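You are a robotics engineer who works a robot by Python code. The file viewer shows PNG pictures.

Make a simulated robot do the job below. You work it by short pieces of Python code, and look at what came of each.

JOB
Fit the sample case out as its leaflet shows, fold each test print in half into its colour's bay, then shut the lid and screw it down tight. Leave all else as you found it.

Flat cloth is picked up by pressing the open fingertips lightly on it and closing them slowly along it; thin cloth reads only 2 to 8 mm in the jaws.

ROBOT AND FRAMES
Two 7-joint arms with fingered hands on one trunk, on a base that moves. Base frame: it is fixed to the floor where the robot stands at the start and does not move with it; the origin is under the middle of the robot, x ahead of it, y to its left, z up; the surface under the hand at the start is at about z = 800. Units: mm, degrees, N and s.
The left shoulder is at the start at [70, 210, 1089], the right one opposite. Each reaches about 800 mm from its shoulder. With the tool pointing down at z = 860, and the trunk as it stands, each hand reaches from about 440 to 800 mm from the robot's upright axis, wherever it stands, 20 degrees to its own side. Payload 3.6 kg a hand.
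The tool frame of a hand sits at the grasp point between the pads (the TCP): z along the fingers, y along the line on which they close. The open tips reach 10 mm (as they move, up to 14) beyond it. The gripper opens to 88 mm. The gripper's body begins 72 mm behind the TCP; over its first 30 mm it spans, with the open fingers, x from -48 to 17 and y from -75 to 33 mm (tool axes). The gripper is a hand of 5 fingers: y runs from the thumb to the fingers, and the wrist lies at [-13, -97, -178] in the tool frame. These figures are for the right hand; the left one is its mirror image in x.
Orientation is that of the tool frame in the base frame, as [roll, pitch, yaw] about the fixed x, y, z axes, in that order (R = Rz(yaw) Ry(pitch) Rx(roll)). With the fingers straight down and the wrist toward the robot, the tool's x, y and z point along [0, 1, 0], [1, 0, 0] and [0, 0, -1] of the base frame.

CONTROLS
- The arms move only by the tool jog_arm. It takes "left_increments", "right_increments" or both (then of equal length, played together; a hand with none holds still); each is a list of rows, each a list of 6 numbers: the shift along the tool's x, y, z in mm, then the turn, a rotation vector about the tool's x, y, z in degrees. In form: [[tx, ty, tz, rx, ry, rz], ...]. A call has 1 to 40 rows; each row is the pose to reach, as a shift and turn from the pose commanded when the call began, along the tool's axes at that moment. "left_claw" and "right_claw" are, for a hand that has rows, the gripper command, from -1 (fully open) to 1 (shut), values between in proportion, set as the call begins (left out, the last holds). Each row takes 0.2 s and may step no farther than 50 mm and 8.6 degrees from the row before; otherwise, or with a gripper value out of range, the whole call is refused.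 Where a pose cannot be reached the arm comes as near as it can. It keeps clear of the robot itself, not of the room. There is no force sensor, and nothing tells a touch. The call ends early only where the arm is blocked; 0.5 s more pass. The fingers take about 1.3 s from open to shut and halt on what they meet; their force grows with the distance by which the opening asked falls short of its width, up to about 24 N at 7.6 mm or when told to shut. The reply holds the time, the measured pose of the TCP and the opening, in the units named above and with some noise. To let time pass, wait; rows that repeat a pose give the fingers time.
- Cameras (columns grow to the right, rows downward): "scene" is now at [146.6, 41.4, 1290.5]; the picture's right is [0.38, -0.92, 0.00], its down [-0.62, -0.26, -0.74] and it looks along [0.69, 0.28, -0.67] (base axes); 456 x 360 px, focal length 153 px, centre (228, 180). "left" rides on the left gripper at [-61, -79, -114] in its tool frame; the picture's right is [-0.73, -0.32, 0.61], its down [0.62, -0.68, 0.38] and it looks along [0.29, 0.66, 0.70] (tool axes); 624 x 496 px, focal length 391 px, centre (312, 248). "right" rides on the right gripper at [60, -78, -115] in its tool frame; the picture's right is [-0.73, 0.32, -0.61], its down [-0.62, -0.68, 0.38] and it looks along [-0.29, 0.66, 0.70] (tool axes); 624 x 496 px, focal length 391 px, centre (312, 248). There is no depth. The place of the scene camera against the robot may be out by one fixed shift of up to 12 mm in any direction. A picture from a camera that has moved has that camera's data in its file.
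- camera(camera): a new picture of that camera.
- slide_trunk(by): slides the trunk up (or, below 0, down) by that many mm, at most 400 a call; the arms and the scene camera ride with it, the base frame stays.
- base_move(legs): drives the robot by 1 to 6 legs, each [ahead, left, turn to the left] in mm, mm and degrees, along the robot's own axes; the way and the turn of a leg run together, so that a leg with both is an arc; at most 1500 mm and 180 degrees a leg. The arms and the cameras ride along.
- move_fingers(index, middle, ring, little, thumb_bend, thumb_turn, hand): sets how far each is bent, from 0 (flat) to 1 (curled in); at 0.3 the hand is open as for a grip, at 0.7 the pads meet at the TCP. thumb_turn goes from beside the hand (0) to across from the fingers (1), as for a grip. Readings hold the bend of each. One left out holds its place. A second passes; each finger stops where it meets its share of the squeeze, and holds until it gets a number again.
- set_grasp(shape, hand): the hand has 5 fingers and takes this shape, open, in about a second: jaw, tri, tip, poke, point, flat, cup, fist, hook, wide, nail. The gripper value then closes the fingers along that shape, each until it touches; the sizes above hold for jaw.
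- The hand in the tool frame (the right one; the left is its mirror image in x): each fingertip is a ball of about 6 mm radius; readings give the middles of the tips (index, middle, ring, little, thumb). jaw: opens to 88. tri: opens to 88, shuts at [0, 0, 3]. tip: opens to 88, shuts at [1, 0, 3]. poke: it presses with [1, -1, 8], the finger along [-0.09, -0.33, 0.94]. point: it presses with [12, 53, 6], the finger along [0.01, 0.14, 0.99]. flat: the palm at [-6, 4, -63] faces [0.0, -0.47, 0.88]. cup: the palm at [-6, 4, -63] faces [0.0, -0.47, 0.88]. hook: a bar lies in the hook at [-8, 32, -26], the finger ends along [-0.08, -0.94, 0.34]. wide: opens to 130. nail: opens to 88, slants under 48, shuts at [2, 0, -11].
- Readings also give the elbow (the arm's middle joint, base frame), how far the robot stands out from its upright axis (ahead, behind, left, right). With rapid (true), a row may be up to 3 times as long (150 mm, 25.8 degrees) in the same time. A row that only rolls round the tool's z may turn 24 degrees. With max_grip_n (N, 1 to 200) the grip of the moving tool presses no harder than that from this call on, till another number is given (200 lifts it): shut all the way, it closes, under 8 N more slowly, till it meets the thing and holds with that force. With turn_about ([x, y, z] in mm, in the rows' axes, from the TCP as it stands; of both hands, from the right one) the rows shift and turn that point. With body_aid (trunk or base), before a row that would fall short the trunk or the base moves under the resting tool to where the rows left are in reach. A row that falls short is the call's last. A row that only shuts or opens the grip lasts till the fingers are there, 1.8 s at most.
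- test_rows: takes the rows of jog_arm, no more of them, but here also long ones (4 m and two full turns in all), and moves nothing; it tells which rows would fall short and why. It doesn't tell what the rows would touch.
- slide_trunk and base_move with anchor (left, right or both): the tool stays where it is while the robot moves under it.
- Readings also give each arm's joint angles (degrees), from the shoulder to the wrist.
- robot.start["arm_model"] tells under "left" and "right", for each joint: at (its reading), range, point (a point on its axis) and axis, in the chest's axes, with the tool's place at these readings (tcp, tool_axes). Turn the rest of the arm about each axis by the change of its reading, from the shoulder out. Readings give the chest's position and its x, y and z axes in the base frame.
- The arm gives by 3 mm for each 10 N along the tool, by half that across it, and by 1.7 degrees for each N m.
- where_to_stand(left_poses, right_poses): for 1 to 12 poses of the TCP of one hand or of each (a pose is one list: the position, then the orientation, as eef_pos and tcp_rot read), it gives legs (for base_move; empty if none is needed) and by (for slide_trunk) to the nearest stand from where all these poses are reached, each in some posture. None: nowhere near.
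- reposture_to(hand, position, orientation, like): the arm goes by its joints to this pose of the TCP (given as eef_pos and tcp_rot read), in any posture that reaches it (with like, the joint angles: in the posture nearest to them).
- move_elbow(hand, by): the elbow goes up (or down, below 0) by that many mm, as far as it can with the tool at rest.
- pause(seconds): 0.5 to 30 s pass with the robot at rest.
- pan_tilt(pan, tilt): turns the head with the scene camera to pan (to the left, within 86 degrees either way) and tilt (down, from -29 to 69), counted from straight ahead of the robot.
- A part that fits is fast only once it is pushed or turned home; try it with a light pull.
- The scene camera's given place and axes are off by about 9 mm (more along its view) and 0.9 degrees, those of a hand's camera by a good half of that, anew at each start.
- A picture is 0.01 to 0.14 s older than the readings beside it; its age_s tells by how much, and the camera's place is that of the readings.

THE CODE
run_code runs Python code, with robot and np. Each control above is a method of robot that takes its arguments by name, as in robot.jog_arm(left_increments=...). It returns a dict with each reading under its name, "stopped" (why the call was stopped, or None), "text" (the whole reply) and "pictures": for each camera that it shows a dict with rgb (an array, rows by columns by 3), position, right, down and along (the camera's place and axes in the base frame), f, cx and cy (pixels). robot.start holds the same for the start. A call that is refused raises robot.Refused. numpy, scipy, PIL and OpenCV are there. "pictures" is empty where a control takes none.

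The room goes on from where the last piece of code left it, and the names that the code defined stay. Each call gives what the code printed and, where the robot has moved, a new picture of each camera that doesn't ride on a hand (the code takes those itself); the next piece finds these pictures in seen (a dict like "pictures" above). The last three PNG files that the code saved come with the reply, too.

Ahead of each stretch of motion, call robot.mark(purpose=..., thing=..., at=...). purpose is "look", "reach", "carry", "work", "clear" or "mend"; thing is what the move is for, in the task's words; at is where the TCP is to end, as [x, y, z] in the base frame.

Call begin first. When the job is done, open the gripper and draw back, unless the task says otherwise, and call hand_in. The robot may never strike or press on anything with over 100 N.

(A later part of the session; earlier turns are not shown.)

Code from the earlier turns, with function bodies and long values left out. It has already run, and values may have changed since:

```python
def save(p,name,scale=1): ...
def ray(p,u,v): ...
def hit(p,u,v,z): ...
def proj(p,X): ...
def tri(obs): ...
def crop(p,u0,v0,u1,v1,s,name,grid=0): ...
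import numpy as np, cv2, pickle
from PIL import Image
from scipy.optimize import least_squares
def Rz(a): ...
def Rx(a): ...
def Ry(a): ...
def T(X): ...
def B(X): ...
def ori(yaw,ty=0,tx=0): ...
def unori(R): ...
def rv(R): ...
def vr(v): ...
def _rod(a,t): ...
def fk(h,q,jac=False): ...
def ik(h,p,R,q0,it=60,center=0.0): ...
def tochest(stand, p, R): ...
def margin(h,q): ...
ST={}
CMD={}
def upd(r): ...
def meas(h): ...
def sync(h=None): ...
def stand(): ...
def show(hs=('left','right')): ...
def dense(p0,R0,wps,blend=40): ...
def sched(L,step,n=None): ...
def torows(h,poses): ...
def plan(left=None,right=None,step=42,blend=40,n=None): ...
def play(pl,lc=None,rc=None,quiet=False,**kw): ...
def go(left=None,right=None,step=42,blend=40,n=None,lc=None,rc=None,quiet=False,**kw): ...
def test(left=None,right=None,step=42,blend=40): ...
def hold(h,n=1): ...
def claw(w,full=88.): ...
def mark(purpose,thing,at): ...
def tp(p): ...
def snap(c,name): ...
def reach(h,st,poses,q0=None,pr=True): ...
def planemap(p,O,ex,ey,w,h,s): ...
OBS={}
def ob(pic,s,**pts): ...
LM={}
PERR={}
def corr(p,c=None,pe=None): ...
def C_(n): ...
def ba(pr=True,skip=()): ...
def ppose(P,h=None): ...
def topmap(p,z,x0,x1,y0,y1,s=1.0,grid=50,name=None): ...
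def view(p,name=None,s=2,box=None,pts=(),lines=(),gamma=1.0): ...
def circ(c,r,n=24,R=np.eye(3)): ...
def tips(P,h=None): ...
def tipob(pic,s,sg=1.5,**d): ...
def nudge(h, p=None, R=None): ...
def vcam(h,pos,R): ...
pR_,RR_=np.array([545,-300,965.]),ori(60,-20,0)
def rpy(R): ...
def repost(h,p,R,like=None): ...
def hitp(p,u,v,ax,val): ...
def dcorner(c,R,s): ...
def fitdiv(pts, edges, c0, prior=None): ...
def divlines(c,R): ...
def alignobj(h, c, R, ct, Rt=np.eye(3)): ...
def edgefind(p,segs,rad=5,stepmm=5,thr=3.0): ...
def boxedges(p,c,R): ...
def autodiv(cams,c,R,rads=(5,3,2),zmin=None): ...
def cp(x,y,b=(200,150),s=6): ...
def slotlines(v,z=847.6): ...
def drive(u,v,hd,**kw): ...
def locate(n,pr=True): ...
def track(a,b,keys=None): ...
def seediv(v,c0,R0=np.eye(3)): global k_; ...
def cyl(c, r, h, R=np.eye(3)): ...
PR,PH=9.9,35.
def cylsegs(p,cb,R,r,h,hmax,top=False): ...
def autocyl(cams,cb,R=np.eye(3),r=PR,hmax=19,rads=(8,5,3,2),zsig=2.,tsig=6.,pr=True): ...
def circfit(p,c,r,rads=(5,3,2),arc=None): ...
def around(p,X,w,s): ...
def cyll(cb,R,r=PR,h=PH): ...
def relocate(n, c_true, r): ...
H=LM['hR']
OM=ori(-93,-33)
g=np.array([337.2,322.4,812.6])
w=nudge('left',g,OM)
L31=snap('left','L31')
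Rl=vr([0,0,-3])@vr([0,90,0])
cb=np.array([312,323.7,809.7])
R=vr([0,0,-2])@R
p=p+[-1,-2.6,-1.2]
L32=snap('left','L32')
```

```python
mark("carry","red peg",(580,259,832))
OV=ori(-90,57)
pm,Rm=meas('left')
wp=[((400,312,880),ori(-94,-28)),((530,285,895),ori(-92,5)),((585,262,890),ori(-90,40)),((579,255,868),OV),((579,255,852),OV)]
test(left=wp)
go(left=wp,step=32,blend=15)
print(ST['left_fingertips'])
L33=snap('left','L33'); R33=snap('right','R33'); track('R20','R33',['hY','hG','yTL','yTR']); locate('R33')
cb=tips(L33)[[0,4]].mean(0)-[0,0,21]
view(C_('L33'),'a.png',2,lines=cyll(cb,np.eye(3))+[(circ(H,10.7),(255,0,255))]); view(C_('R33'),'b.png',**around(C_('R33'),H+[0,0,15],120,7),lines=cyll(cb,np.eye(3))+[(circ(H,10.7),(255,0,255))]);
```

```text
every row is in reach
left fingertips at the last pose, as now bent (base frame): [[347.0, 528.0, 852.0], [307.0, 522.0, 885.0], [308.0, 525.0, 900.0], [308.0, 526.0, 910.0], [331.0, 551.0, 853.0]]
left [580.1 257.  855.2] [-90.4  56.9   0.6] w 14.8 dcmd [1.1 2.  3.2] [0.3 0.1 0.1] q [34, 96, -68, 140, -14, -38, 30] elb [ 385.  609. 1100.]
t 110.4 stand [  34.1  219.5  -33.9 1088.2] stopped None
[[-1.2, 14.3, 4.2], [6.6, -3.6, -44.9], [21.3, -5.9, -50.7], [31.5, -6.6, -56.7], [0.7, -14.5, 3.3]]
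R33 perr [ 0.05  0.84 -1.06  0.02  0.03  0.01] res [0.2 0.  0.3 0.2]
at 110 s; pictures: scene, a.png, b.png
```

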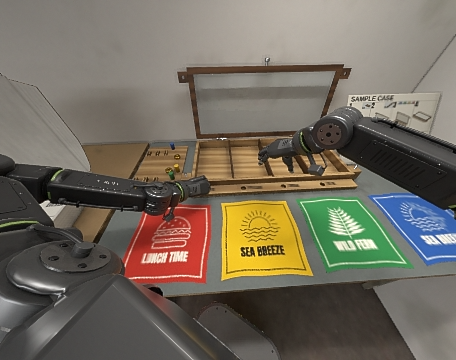

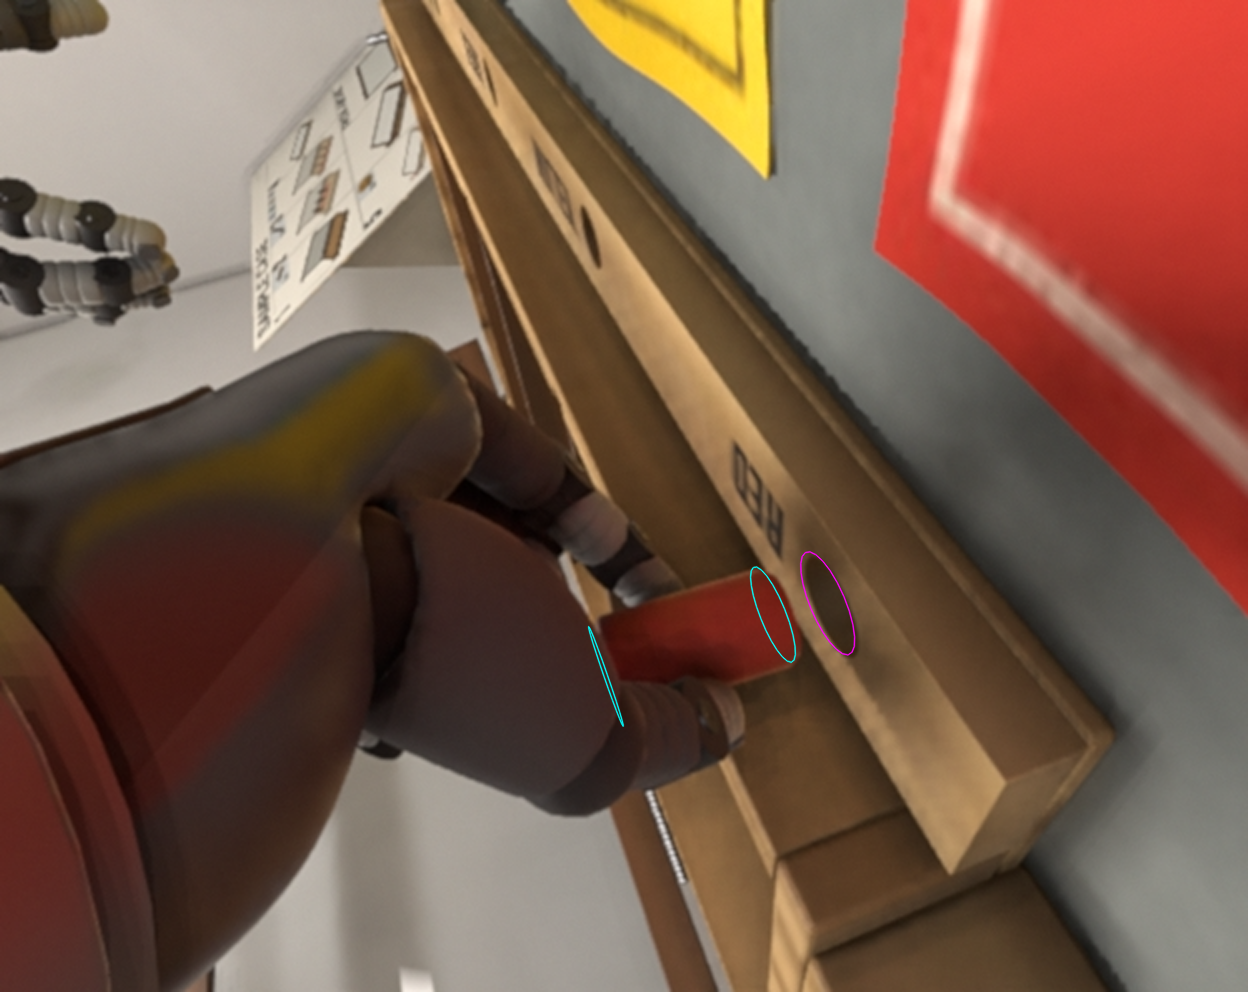

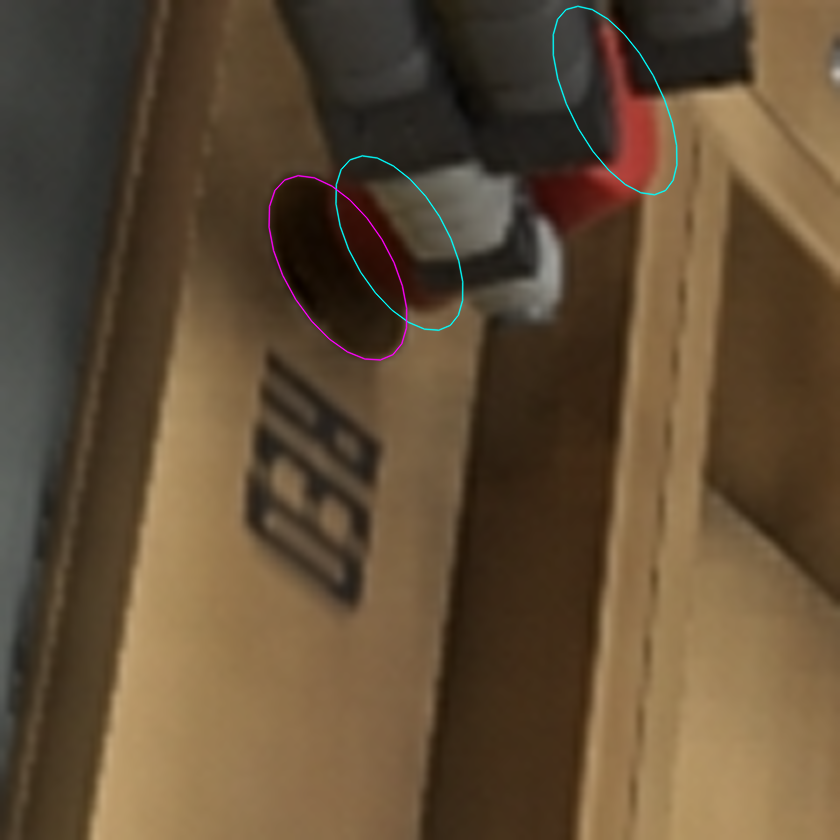

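```python
print(relocate('L33',H,10.7), relocate('R33',H,10.7))
def cylsil(p,cb,R,r=PR,h=PH):
    P=np.array(circ(cb+R[:,2]*.8,r,48,R)+circ(cb,r-.8,48,R)+circ(cb+R[:,2]*(h-.8),r,48,R)+circ(cb+R[:,2]*h,r-.8,48,R))
    return cv2.convexHull(proj(p,P).astype(np.float32))
def drawsil(p,cb,R,name,X,w,s,gamma=.7,hole=None,r=PR,h=PH):
    kw=around(p,X,w,s); im=view(p,None,gamma=gamma,lines=[] if hole is None else [(circ(hole,10.7),(255,0,255))],**kw)
    hl=cylsil(p,cb,R,r,h)[:,0]; cv2.polylines(im,[np.round(((hl-kw['box'][:2])*s-.5)*16).astype(np.int32)],True,(0,255,255),1,cv2.LINE_AA,4)
    if name: Image.fromarray(im).save(name)
    return im,kw['box']
def fitsil(obs,cb,mid=None,r=PR,h=PH,zs=3):
    def res(x):
        R=vr([x[3],x[4],0]); o=[]
        for p,pts in obs:
            hl=cylsil(p,x[:3],R,r,h)[:,0].astype(float); a=hl; d=np.roll(hl,-1,0)-hl; ok=np.linalg.norm(d,axis=1)>.3; a=a[ok]; d=d[ok]; n=np.stack([d[:,1],-d[:,0]],1)/np.linalg.norm(d,axis=1)[:,None]
            if ((hl.mean(0)-a)*n).sum(1).mean()>0: n=-n
            o+=[((np.array(q)-a)*n).sum(1).max() for q in pts]
        o+=list((x-np.r_[cb,0,0])/[8,8,zs,10,10])
        if mid is not None:
            e=mid-x[:3]; o+=list((e-R[:,2]*(e@R[:,2]))[:2]/1.5)
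        return np.array(o)
    s=least_squares(res,np.r_[cb,0,0],diff_step=None,x_scale=1,jac=lambda x:np.stack([(res(x+d)-res(x-d))/.2 for d in np.eye(5)*.1],1),loss='soft_l1')
    print('bottom',s.x[:3],'tilt',s.x[3:],np.round(s.fun,1)); return s.x[:3],vr([s.x[3],s.x[4],0])
a,b1=drawsil(C_('L33'),cb,np.eye(3),None,cb,160,5,hole=H); b,b2=drawsil(C_('R33'),cb,np.eye(3),None,cb+[0,0,10],80,10,hole=H); print(b1,b2)
Image.fromarray(np.hstack([a,b])).save('a.png')
```

```text
(array([-0.5,  1.4,  0. ]), 72) (array([0.9, 0.6, 0. ]), 66)
(307, 229, 467, 389) (189, 0, 269, 80)
at 110 s; pictures: a.png
```

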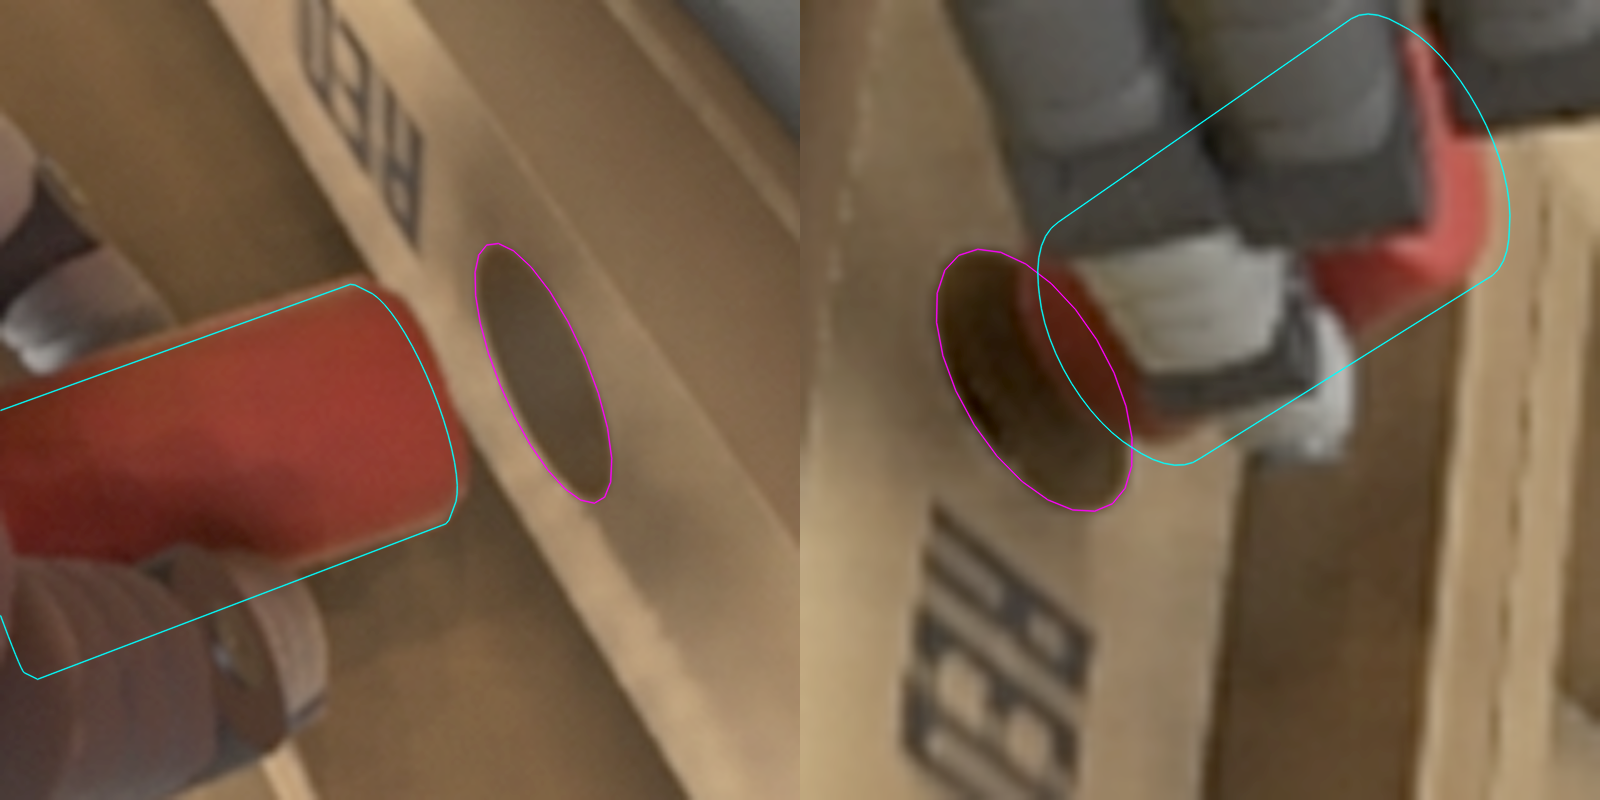

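```python
Lp=[cp(x,y,b1,5) for x,y in[(0,392),(180,330),(350,272),(415,315),(450,380),(468,470),(440,520),(290,575)]]
Rp=[cp(x-800,y,b2,10) for x,y in[(1018,290),(1045,365),(1095,420),(1165,445),(1365,335),(1450,290),(1490,200),(1470,120)]]
cb,Rp_=fitsil([(C_('L33'),Lp),(C_('R33'),Rp)],cb,mid=tips(L33)[[0,4]].mean(0)+PERR['L33'][:3])
a,b1=drawsil(C_('L33'),cb,Rp_,None,cb,160,5,hole=H); b,b2=drawsil(C_('R33'),cb,Rp_,None,cb+[0,0,10],80,10,hole=H)
Image.fromarray(np.hstack([a,b])).save('a.png')
```

```text
bottom [580.98 257.78 831.03] tilt [2.23 1.41] [ 0.2  0.4  0.5  0.   0.9 -0.1  0.1  0.5 -0.3 -0.2 -0.5 -0.1 -0.1  0.1  0.3  0.5 -0.3  0.1 -0.3  0.2  0.1  1.4 -0.7]
at 110 s; pictures: a.png
```

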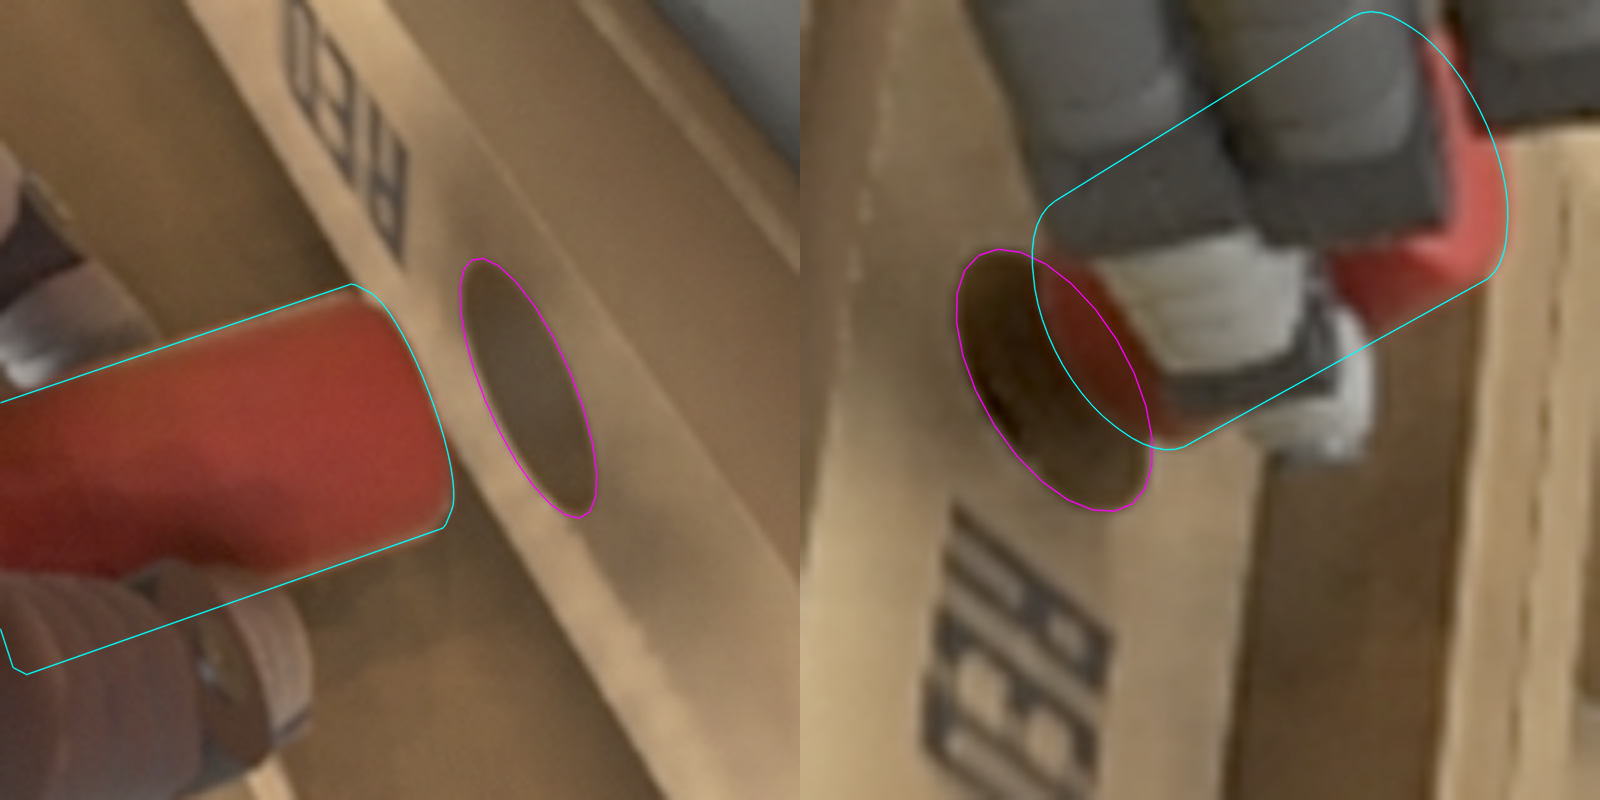

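```python
mark("work","red peg",(582,259,832))
pm,Rm=meas('left'); inh=(Rm.T@(cb-pm),Rm.T@Rp_)
def pegnow(): 
    pm,Rm=meas('left'); return pm+Rm@inh[0],Rm@inh[1]
w=alignobj('left',cb,Rp_,H+[0,0,3])
go(left=[w],n=3)
c1,R1_=pegnow(); print('peg',c1-H)
p,R=CMD['left']; e=(H-c1)*[1,1,0]
play({'left':[(p+e+[0,0,-1.5],R),(p+e+[0,0,-5],R),(p+e+[0,0,-9],R)]})
c1,R1_=pegnow(); print('peg',c1-H)
L34=snap('left','L34'); R34=snap('right','R34'); PERR['L34']=PERR['L33']; PERR['R34']=PERR['R33']
a,b1=drawsil(C_('L34'),c1,R1_,None,c1,160,5,hole=H); b,b2=drawsil(C_('R34'),c1,R1_,None,c1+[0,0,10],80,10,hole=H)
Image.fromarray(np.hstack([a,b])).save('a.png')
```

```text
left [580.2 260.  847.6] [-86.5  58.3  -4.1] w 14.8 dcmd [-0.   2.6  2.4] [0.1 0.  0. ] q [34, 96, -72, 138, -25, -38, 38] elb [ 384.  608. 1095.]
t 111.5 stand [  34.1  219.5  -33.9 1088.2] stopped None
peg [-1.11  0.46  2.24]
left [582.2 259.8 839.9] [-86.7  58.4  -4. ] w 13.9 dcmd [0.9 2.8 3.7] [ 0.1 -0.1 -0.1] q [33, 95, -72, 137, -26, -38, 39] elb [ 386.  605. 1093.]
t 112.5 stand [  34.1  219.5  -33.9 1088.2] stopped None
peg [ 0.93  0.23 -5.46]
at 113 s; pictures: scene, a.png
```

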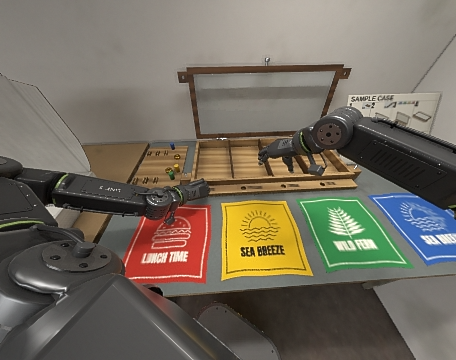

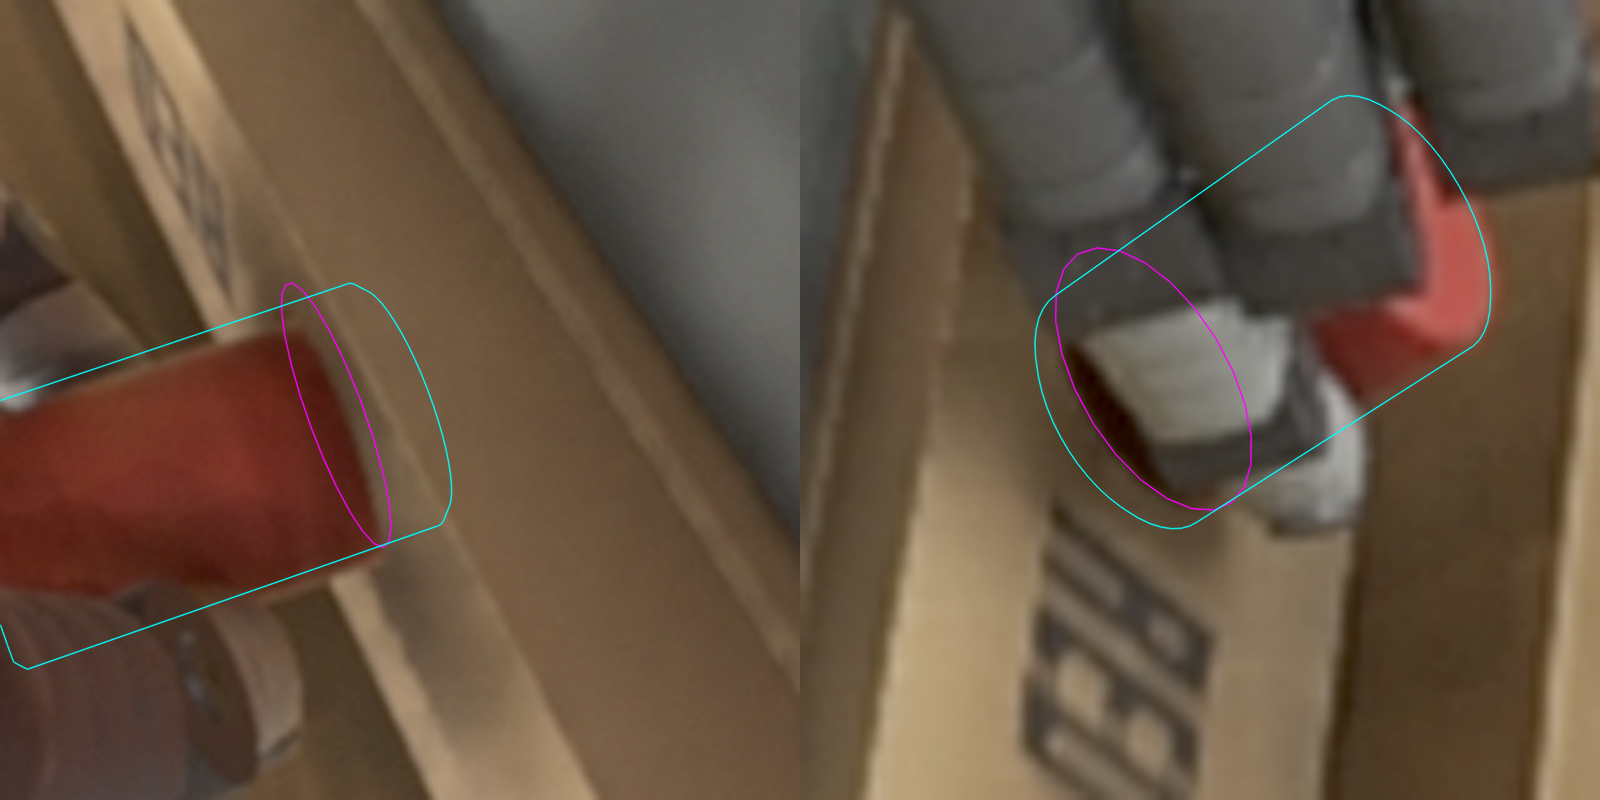

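```python
p,R=CMD['left']
go(left=[(p+[-.5,0,-10.5],R)],n=3)
c1,R1_=pegnow(); print('peg',c1-H, tips(dict(st=ST,cam='left'))[[0,4]])
L35=snap('left','L35'); R35=snap('right','R35'); PERR['L35']=PERR['L33']; PERR['R35']=PERR['R33']
c1=H-[0,0,14]
a,b1=drawsil(C_('L35'),c1,np.eye(3),None,H+[0,0,5],160,5,hole=H); b,b2=drawsil(C_('R35'),c1,np.eye(3),None,c1+[0,0,20],80,10,hole=H)
Image.fromarray(np.hstack([a,b])).save('a.png')
```

```text
left [581.9 260.3 829.9] [-86.7  58.4  -4. ] w 13.6 dcmd [1.  3.4 4.2] [ 0.1 -0.1 -0.1] q [32, 94, -73, 136, -29, -38, 41] elb [ 388.  607. 1087.]
t 113.7 stand [  33.6  219.4  -33.9 1088.2] stopped None
peg [  0.6    0.81 -15.46] [[584.95 246.08 828.62]
 [584.38 273.9  828.69]]
at 114 s; pictures: scene, a.png
```

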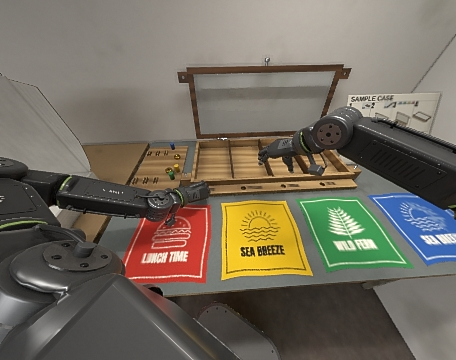

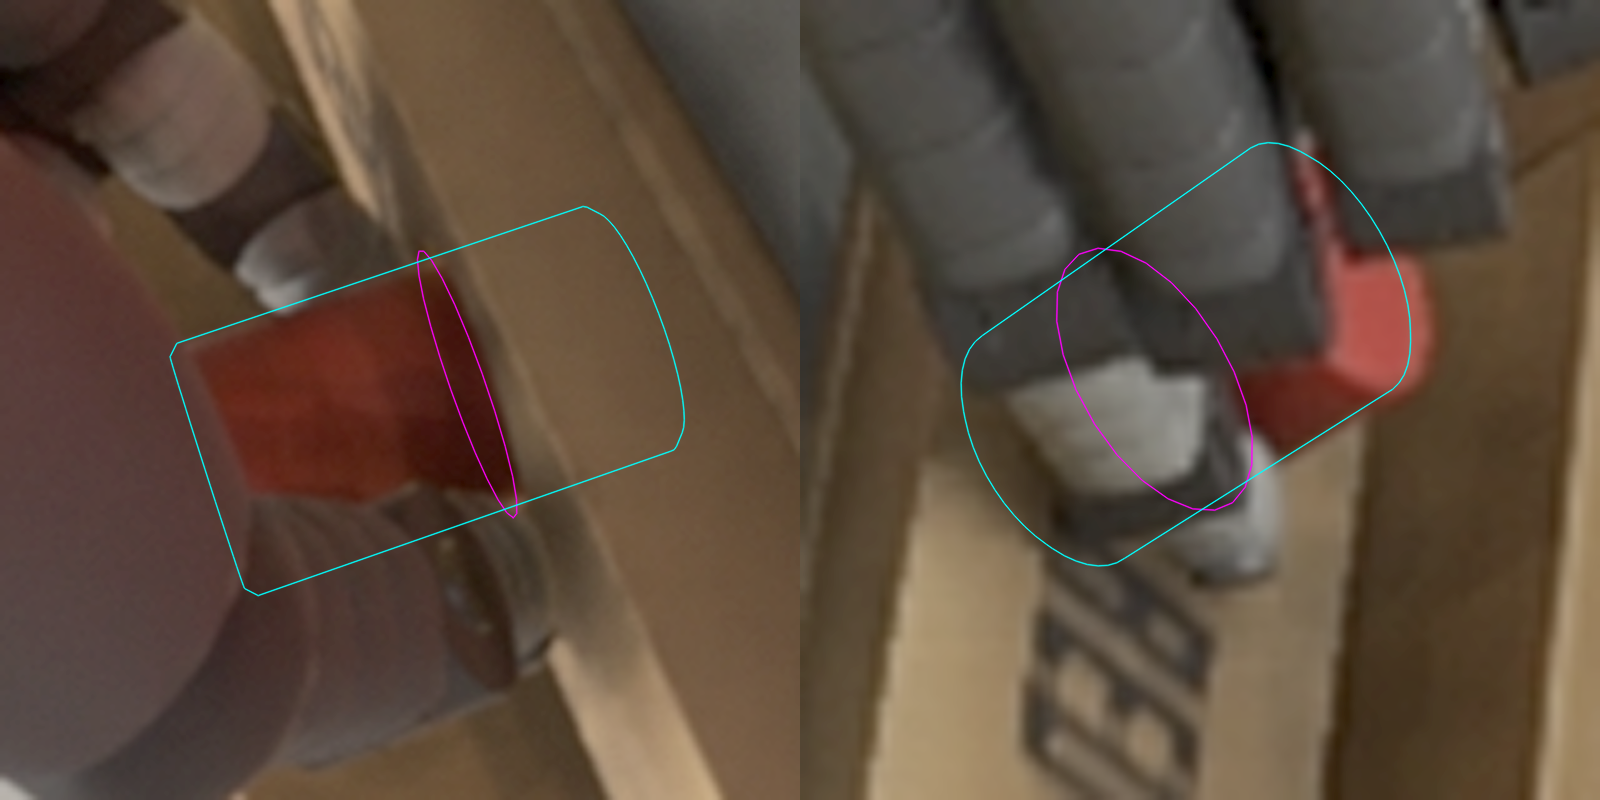

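```python
p,R=CMD['left']
play({'left':[(p,R),(p+[0,0,3],R),(p+[0,0,6],R)]},lc=claw(27),max_grip_n=200,quiet=True)
R36=snap('right','R36'); PERR['R36']=PERR['R33']; L36=snap('left','L36'); PERR['L36']=PERR['L33']
p,R=CMD['left']
play({'left':[(p,R)]*2},lc=1,max_grip_n=20)
go(left=[(p+[0,0,-7],R)],n=3)
R37=snap('right','R37'); PERR['R37']=PERR['R33']; L37=snap('left','L37'); PERR['L37']=PERR['L33']
print(ST['left_fingertips'])
zc=meas('left')[0][2]
go(left=[(np.r_[p[:2],zc+1.5],R)],n=3)
print(ST['left_fingertips'])
R38=snap('right','R38'); PERR['R38']=PERR['R33']; L38=snap('left','L38'); PERR['L38']=PERR['L33']
Image.fromarray(np.vstack([np.hstack([drawsil(C_(n),c1,np.eye(3),None,c1+[0,0,20],80,7,hole=H)[0] for n in('R36','R37','R38')]),np.hstack([drawsil(C_(n),c1,np.eye(3),None,H+[0,0,8],140,4,hole=H)[0] for n in('L36','L37','L38')])])).save('a.png')
```

```text
left [581.  259.7 832.5] [-86.5  58.2  -4.2] w 15.1 dcmd [0.2 2.7 0.8] [ 0.   0.1 -0. ] q [32, 94, -73, 137, -28, -38, 40] elb [ 386.  605. 1091.]
t 117.4 stand [  34.   219.3  -33.9 1088.2] stopped None
left [581.6 259.9 830.9] [-86.5  58.5  -4.3] w 14.7 dcmd [0.8 3.  6.2] [-0.  -0.2 -0.1] q [32, 94, -73, 136, -29, -38, 41] elb [ 387.  604. 1088.]
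t 118.4 stand [  32.9  217.7  -33.9 1088.1] stopped None
[[0.1, 12.2, 2.7], [6.4, -1.8, -49.6], [21.6, -4.5, -54.7], [30.7, -5.9, -58.6], [2.5, -13.6, 0.3]]
left [583.1 261.2 834.3] [-86.7  58.2  -4. ] w 14.6 dcmd [2.2 4.3 1.9] [ 0.1  0.1 -0.1] q [32, 94, -72, 137, -28, -38, 40] elb [ 385.  605. 1087.]
t 119.3 stand [  35.3  219.5  -33.8 1087.8] stopped None
[[-1.0, 11.3, 2.6], [6.4, -1.8, -49.6], [21.6, -4.5, -54.7], [30.7, -5.9, -58.6], [-1.4, -14.1, 1.7]]
at 119 s; pictures: scene, a.png
```

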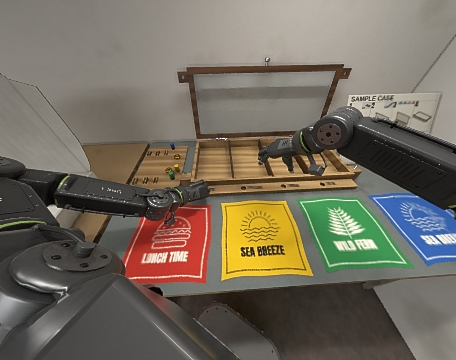

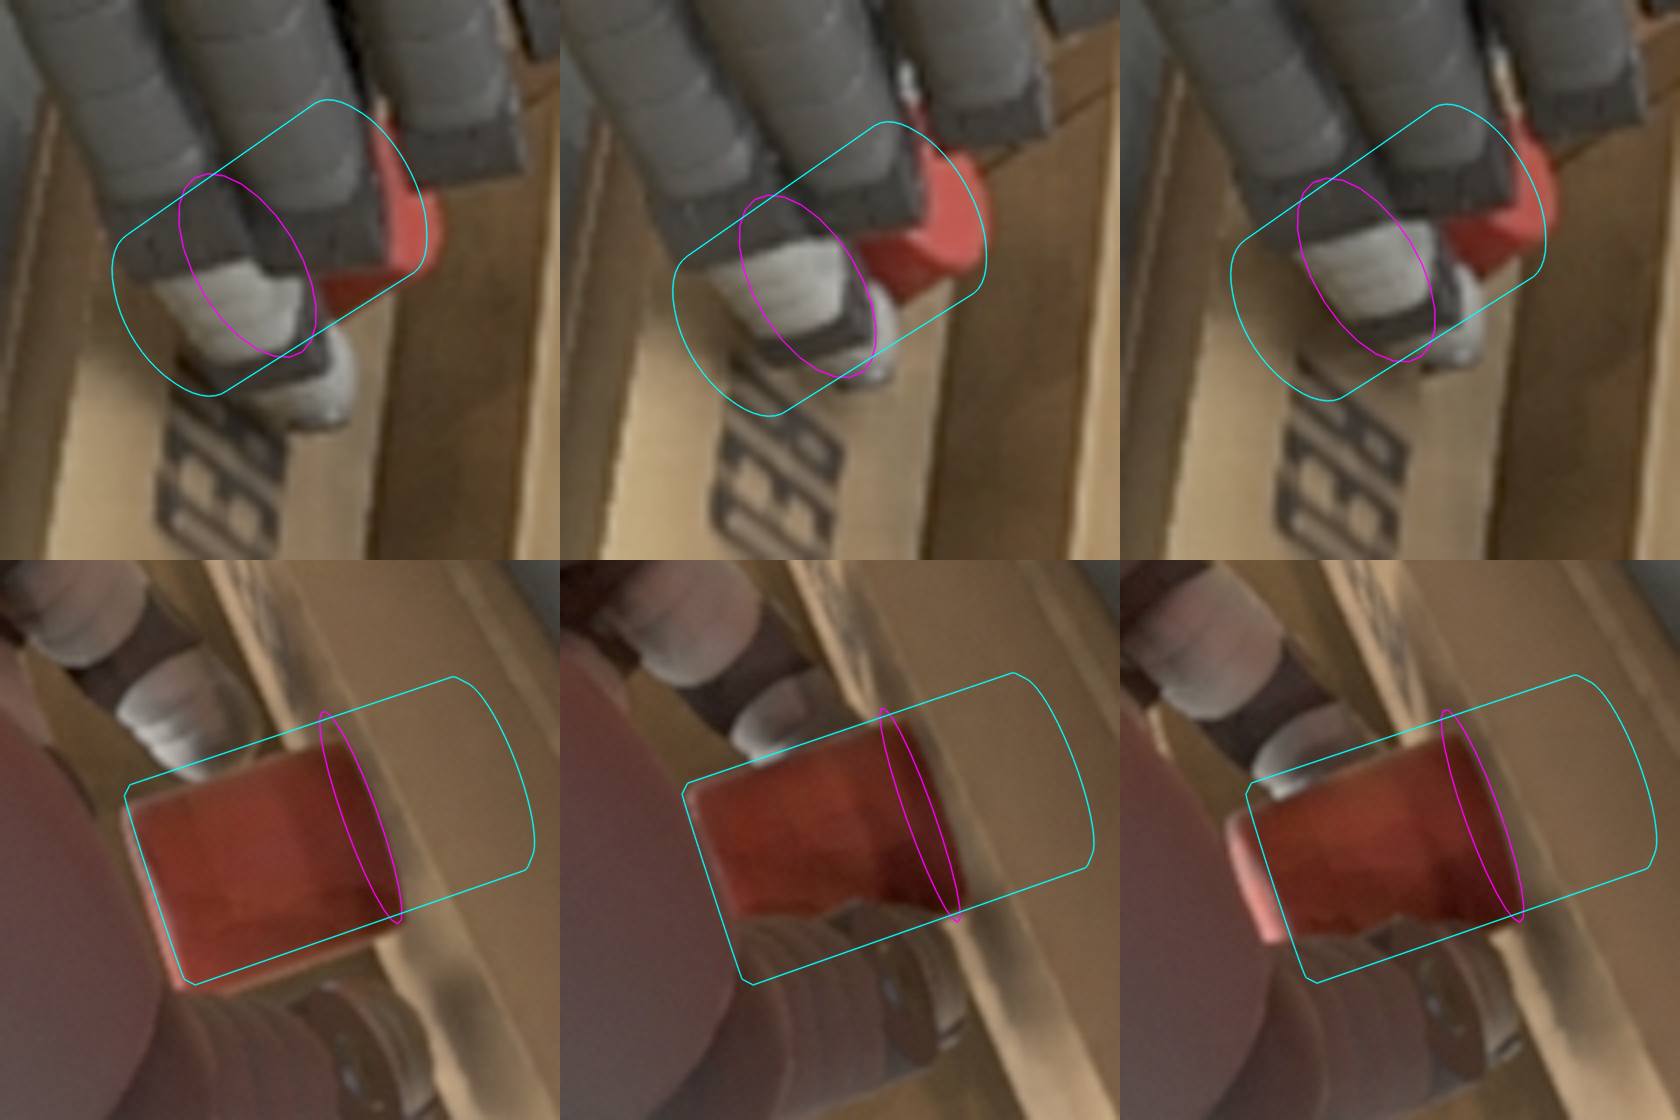

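```python
p,R=CMD['left']
play({'left':[(p+[-.5,-1,-2],R),(p+[-.5,-1,-2],R)]},lc=claw(28),max_grip_n=200,quiet=True)
p,R=CMD['left']
OH=ori(-88)
go(left=[(p+[-2,0,22],ori(-88,52)),((581,256.5,866),ori(-88,28))],step=40,quiet=True)
R39=snap('right','R39'); PERR['R39']=PERR['R33']
go(left=[((581,256.7,860),OH)],lc=1,max_grip_n=10)
L39=snap('left','L39'); print(ST['left_fingertips'])
w=nudge('left',[H[0],H[1],851],OH)
go(left=[(w[0]+[0,0,3],w[1]),(w[0]+[0,0,-9],w[1])],n=5,blend=1)
print(ST['left_fingertips'])
R40=snap('right','R40'); PERR['R40']=PERR['R33']; L40=snap('left','L40')
for n in('R39','R40'): track('R20',n,['hY','hG','yTL','yTR']); locate(n)
Image.fromarray(np.vstack([np.hstack([drawsil(C_(n),c1,np.eye(3),None,c1+[0,0,20],80,7,hole=H)[0] for n in('R39','R40')]),np.hstack([drawsil(C_(n),c1,np.eye(3),None,H+[0,0,8],140,4,hole=H)[0] for n in('L39','L40')])])).save('a.png')
```

```text
left [581.5 260.7 862.8] [-88.2  -0.5   0. ] w 1.4 dcmd [0.5 4.  2.8] [-0.   0.5 -0.2] q [31, 86, -37, 111, 107, -55, -39] elb [ 407.  586. 1070.]
t 123.5 stand [  35.5  219.3  -33.9 1088. ] stopped None
[[-1.9, 2.8, 2.6], [6.7, -3.1, -40.1], [20.9, -5.5, -46.8], [29.7, -7.2, -51.7], [0.2, -9.6, 3.0]]
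left [582.8 258.6 853.4] [-87.6   0.9  -0.3] w 0.0 dcmd [ 0.5  3.4 14.2] [-0.3 -0.4  0.2] q [30, 86, -38, 111, 105, -52, -39] elb [ 408.  586. 1064.]
t 125.1 stand [  30.4  218.4  -33.9 1088.4] stopped None
[[-3.1, 0.2, 2.6], [6.7, -3.1, -40.1], [20.9, -5.5, -46.8], [31.7, -7.3, -53.0], [6.3, -0.4, 1.3]]
Traceback (most recent call last):
  File "code75", line 14, in <module>
    for n in('R39','R40'): track('R20',n,['hY','hG','yTL','yTR']); locate(n)
                                                                   ~~~~~~^^^
  File "code34", line 4, in locate
    s=least_squares(lambda e:np.r_[((proj(corr(PICS[n],None,e),X)-uv)/.5).ravel(),e/([1]*3+[.15]*3)],np.zeros(6),loss='soft_l1',f_scale=2)
  File "code34", line 4, in <lambda>
    s=least_squares(lambda e:np.r_[((proj(corr(PICS[n],None,e),X)-uv)/.5).ravel(),e/([1]*3+[.15]*3)],np.zeros(6),loss='soft_l1',f_scale=2)
                                     ~~~~^^^^^^^^^^^^^^^^^^^^^^^^
  File "code2", line 10, in proj
    X=np.asarray(X,float)-p['position']
      ~~~~~~~~~~~~~~~~~~~^~~~~~~~~~~~~~
ValueError: operands could not be broadcast together with shapes (0,) (3,)
at 125 s; pictures: scene
```

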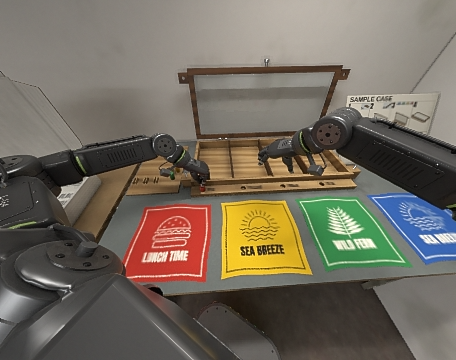

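```python
for n in('R39','R40'):
    ks=['hY','hG','yTL','yTR']
    print(n,[k for p,k in OBS if p==n])
Image.fromarray(np.vstack([np.hstack([drawsil(C_(n),c1,np.eye(3),None,c1+[0,0,20],80,8,hole=H)[0] for n in('R39','R40')]),np.hstack([drawsil(C_(n),c1,np.eye(3),None,H+[0,0,8],160,4,hole=H)[0] for n in('L39','L40')])])).save('a.png')
```

```text
R39 []
R40 []
at 125 s; pictures: a.png
```

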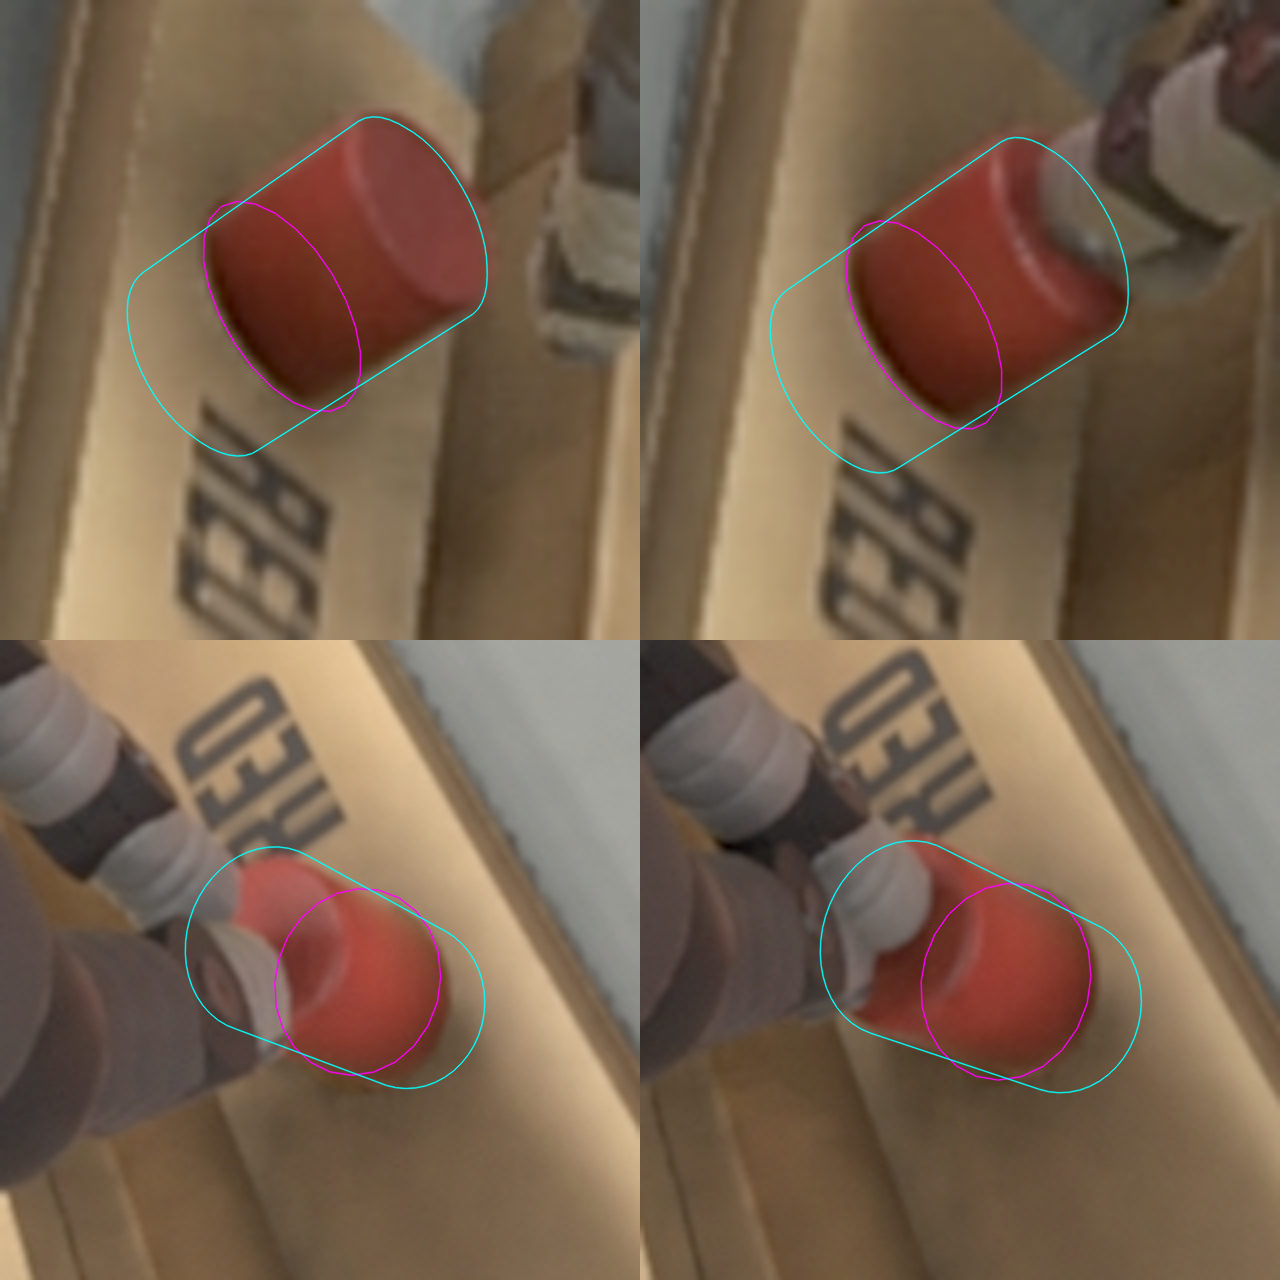

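```python
p,R=CMD['left']
play({'left':[(p+[0,0,10],R),(p+[0,0,18],R)]},quiet=True)
play({'left':[(p+[0,-.5,18],R),(p+[0,-.5,16],R),(p+[0,-.5,6],R),(p+[0,-.5,-5.5],R)]},lc=claw(32),max_grip_n=2)
p,R=CMD['left']
play({'left':[(p,R)]*2},lc=1,max_grip_n=2)
R41=snap('right','R41'); PERR['R41']=PERR['R33']; L41=snap('left','L41')
go(left=[(p+[0,0,8],R)],n=3)
R42=snap('right','R42'); PERR['R42']=PERR['R33']; L42=snap('left','L42')
Image.fromarray(np.vstack([np.hstack([drawsil(C_(n),c1,np.eye(3),None,c1+[0,0,20],80,8,hole=H)[0] for n in('R41','R42')]),np.hstack([drawsil(C_(n),c1,np.eye(3),None,H+[0,0,8],160,4,hole=H)[0] for n in('L41','L42')])])).save('a.png')
```

```text
left [585.1 258.9 836.5] [-87.7   0.3  -0. ] w 30.5 dcmd [2.8 4.1 2.8] [-0.   0.2  0.1] q [29, 85, -38, 110, 104, -51, -39] elb [ 411.  581. 1059.]
t 128.2 stand [  36.1  218.   -33.9 1088.5] stopped None
left [585.  258.7 836.6] [-87.7   0.3  -0. ] w 14.4 dcmd [2.7 4.  2.9] [-0.   0.2  0.1] q [29, 85, -38, 110, 104, -51, -39] elb [ 411.  581. 1059.]
t 129.6 stand [  36.   217.9  -33.9 1088.5] stopped None
left [584.5 258.  843.4] [-87.8   0.4  -0. ] w 14.4 dcmd [2.2 3.2 1.7] [-0.   0.1  0. ] q [29, 85, -38, 111, 104, -52, -39] elb [ 410.  583. 1057.]
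t 130.5 stand [  36.   217.9  -33.9 1088.5] stopped None
at 130 s; pictures: scene, a.png
```

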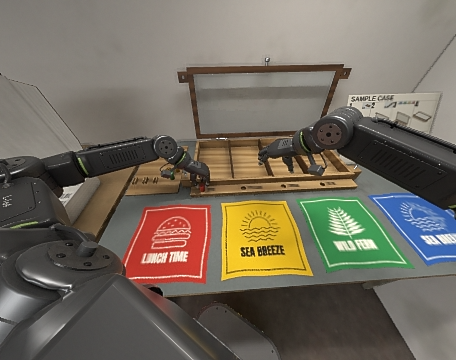

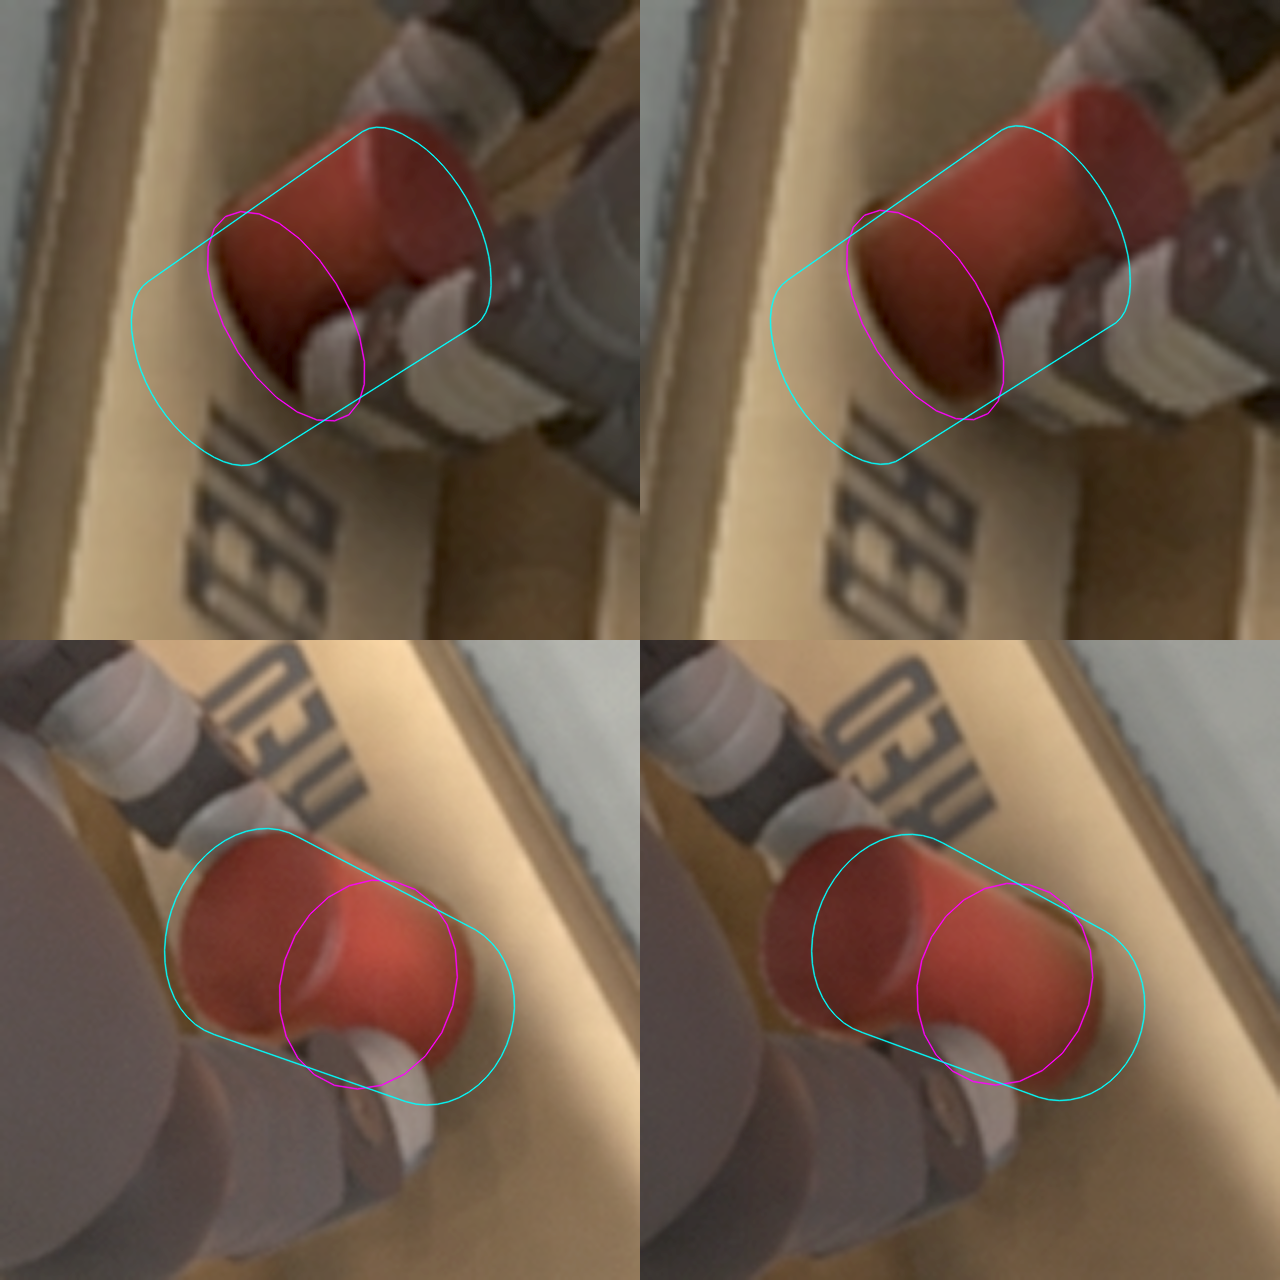

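```python
p,R=CMD['left']
go(left=[(p+[-.5,0,-10],R)],n=2,quiet=True)
mark("clear","red peg",(590,265,890))
p,R=CMD['left']
play({'left':[(p,R),(p+[0,0,2],R)]+plan(left=[(p+[0,0,40],R),((600,275,895),ori(-82))],step=30)['left']},lc=claw(34),max_grip_n=6,quiet=True)
R43=snap('right','R43'); PERR['R43']=PERR['R33']
mark("reach","yellow peg",(718,382,835))
OP=ori(-55)
go(left=[((690,360,895),OP),((715,379,868),OP)],right=[((542,-60,963),RR_)])
L43=snap('left','L43'); R44=snap('right','R44')
drawsil(C_('R43'),c1,np.eye(3),'b.png',c1+[0,0,20],80,6,hole=H)
view(C_('L43'),'a.png',2,pts=list(tips(L43)),lines=cyl(LM['pY'],10,35)+cyl(LM['pG'],10,35)+cyl(LM['nutB'],15,15)); view(C_('R44'),'c.png',2,pts=list(LM.values()));
```

```text
left [716.3 380.8 870.2] [-55.3  -0.1   0.2] w 31.5 dcmd [1.3 1.8 2.2] [ 0.1  0.2 -0.3] q [30, 88, -35, 86, 107, -52, -32] elb [ 404.  592. 1076.]
right [540.4 -58.8 964.9] [ 59.9 -19.7   0. ] w 87.6 dcmd [-1.6  1.2  1.9] [ 0.2  0.3 -0.1] q [90, 20, -81, 81, 95, -58, -40] elb [ 180. -224. 1093.]
t 135.7 stand [  36.2  218.   -33.9 1088.5] stopped None
at 136 s; pictures: scene, b.png, a.png, c.png
```

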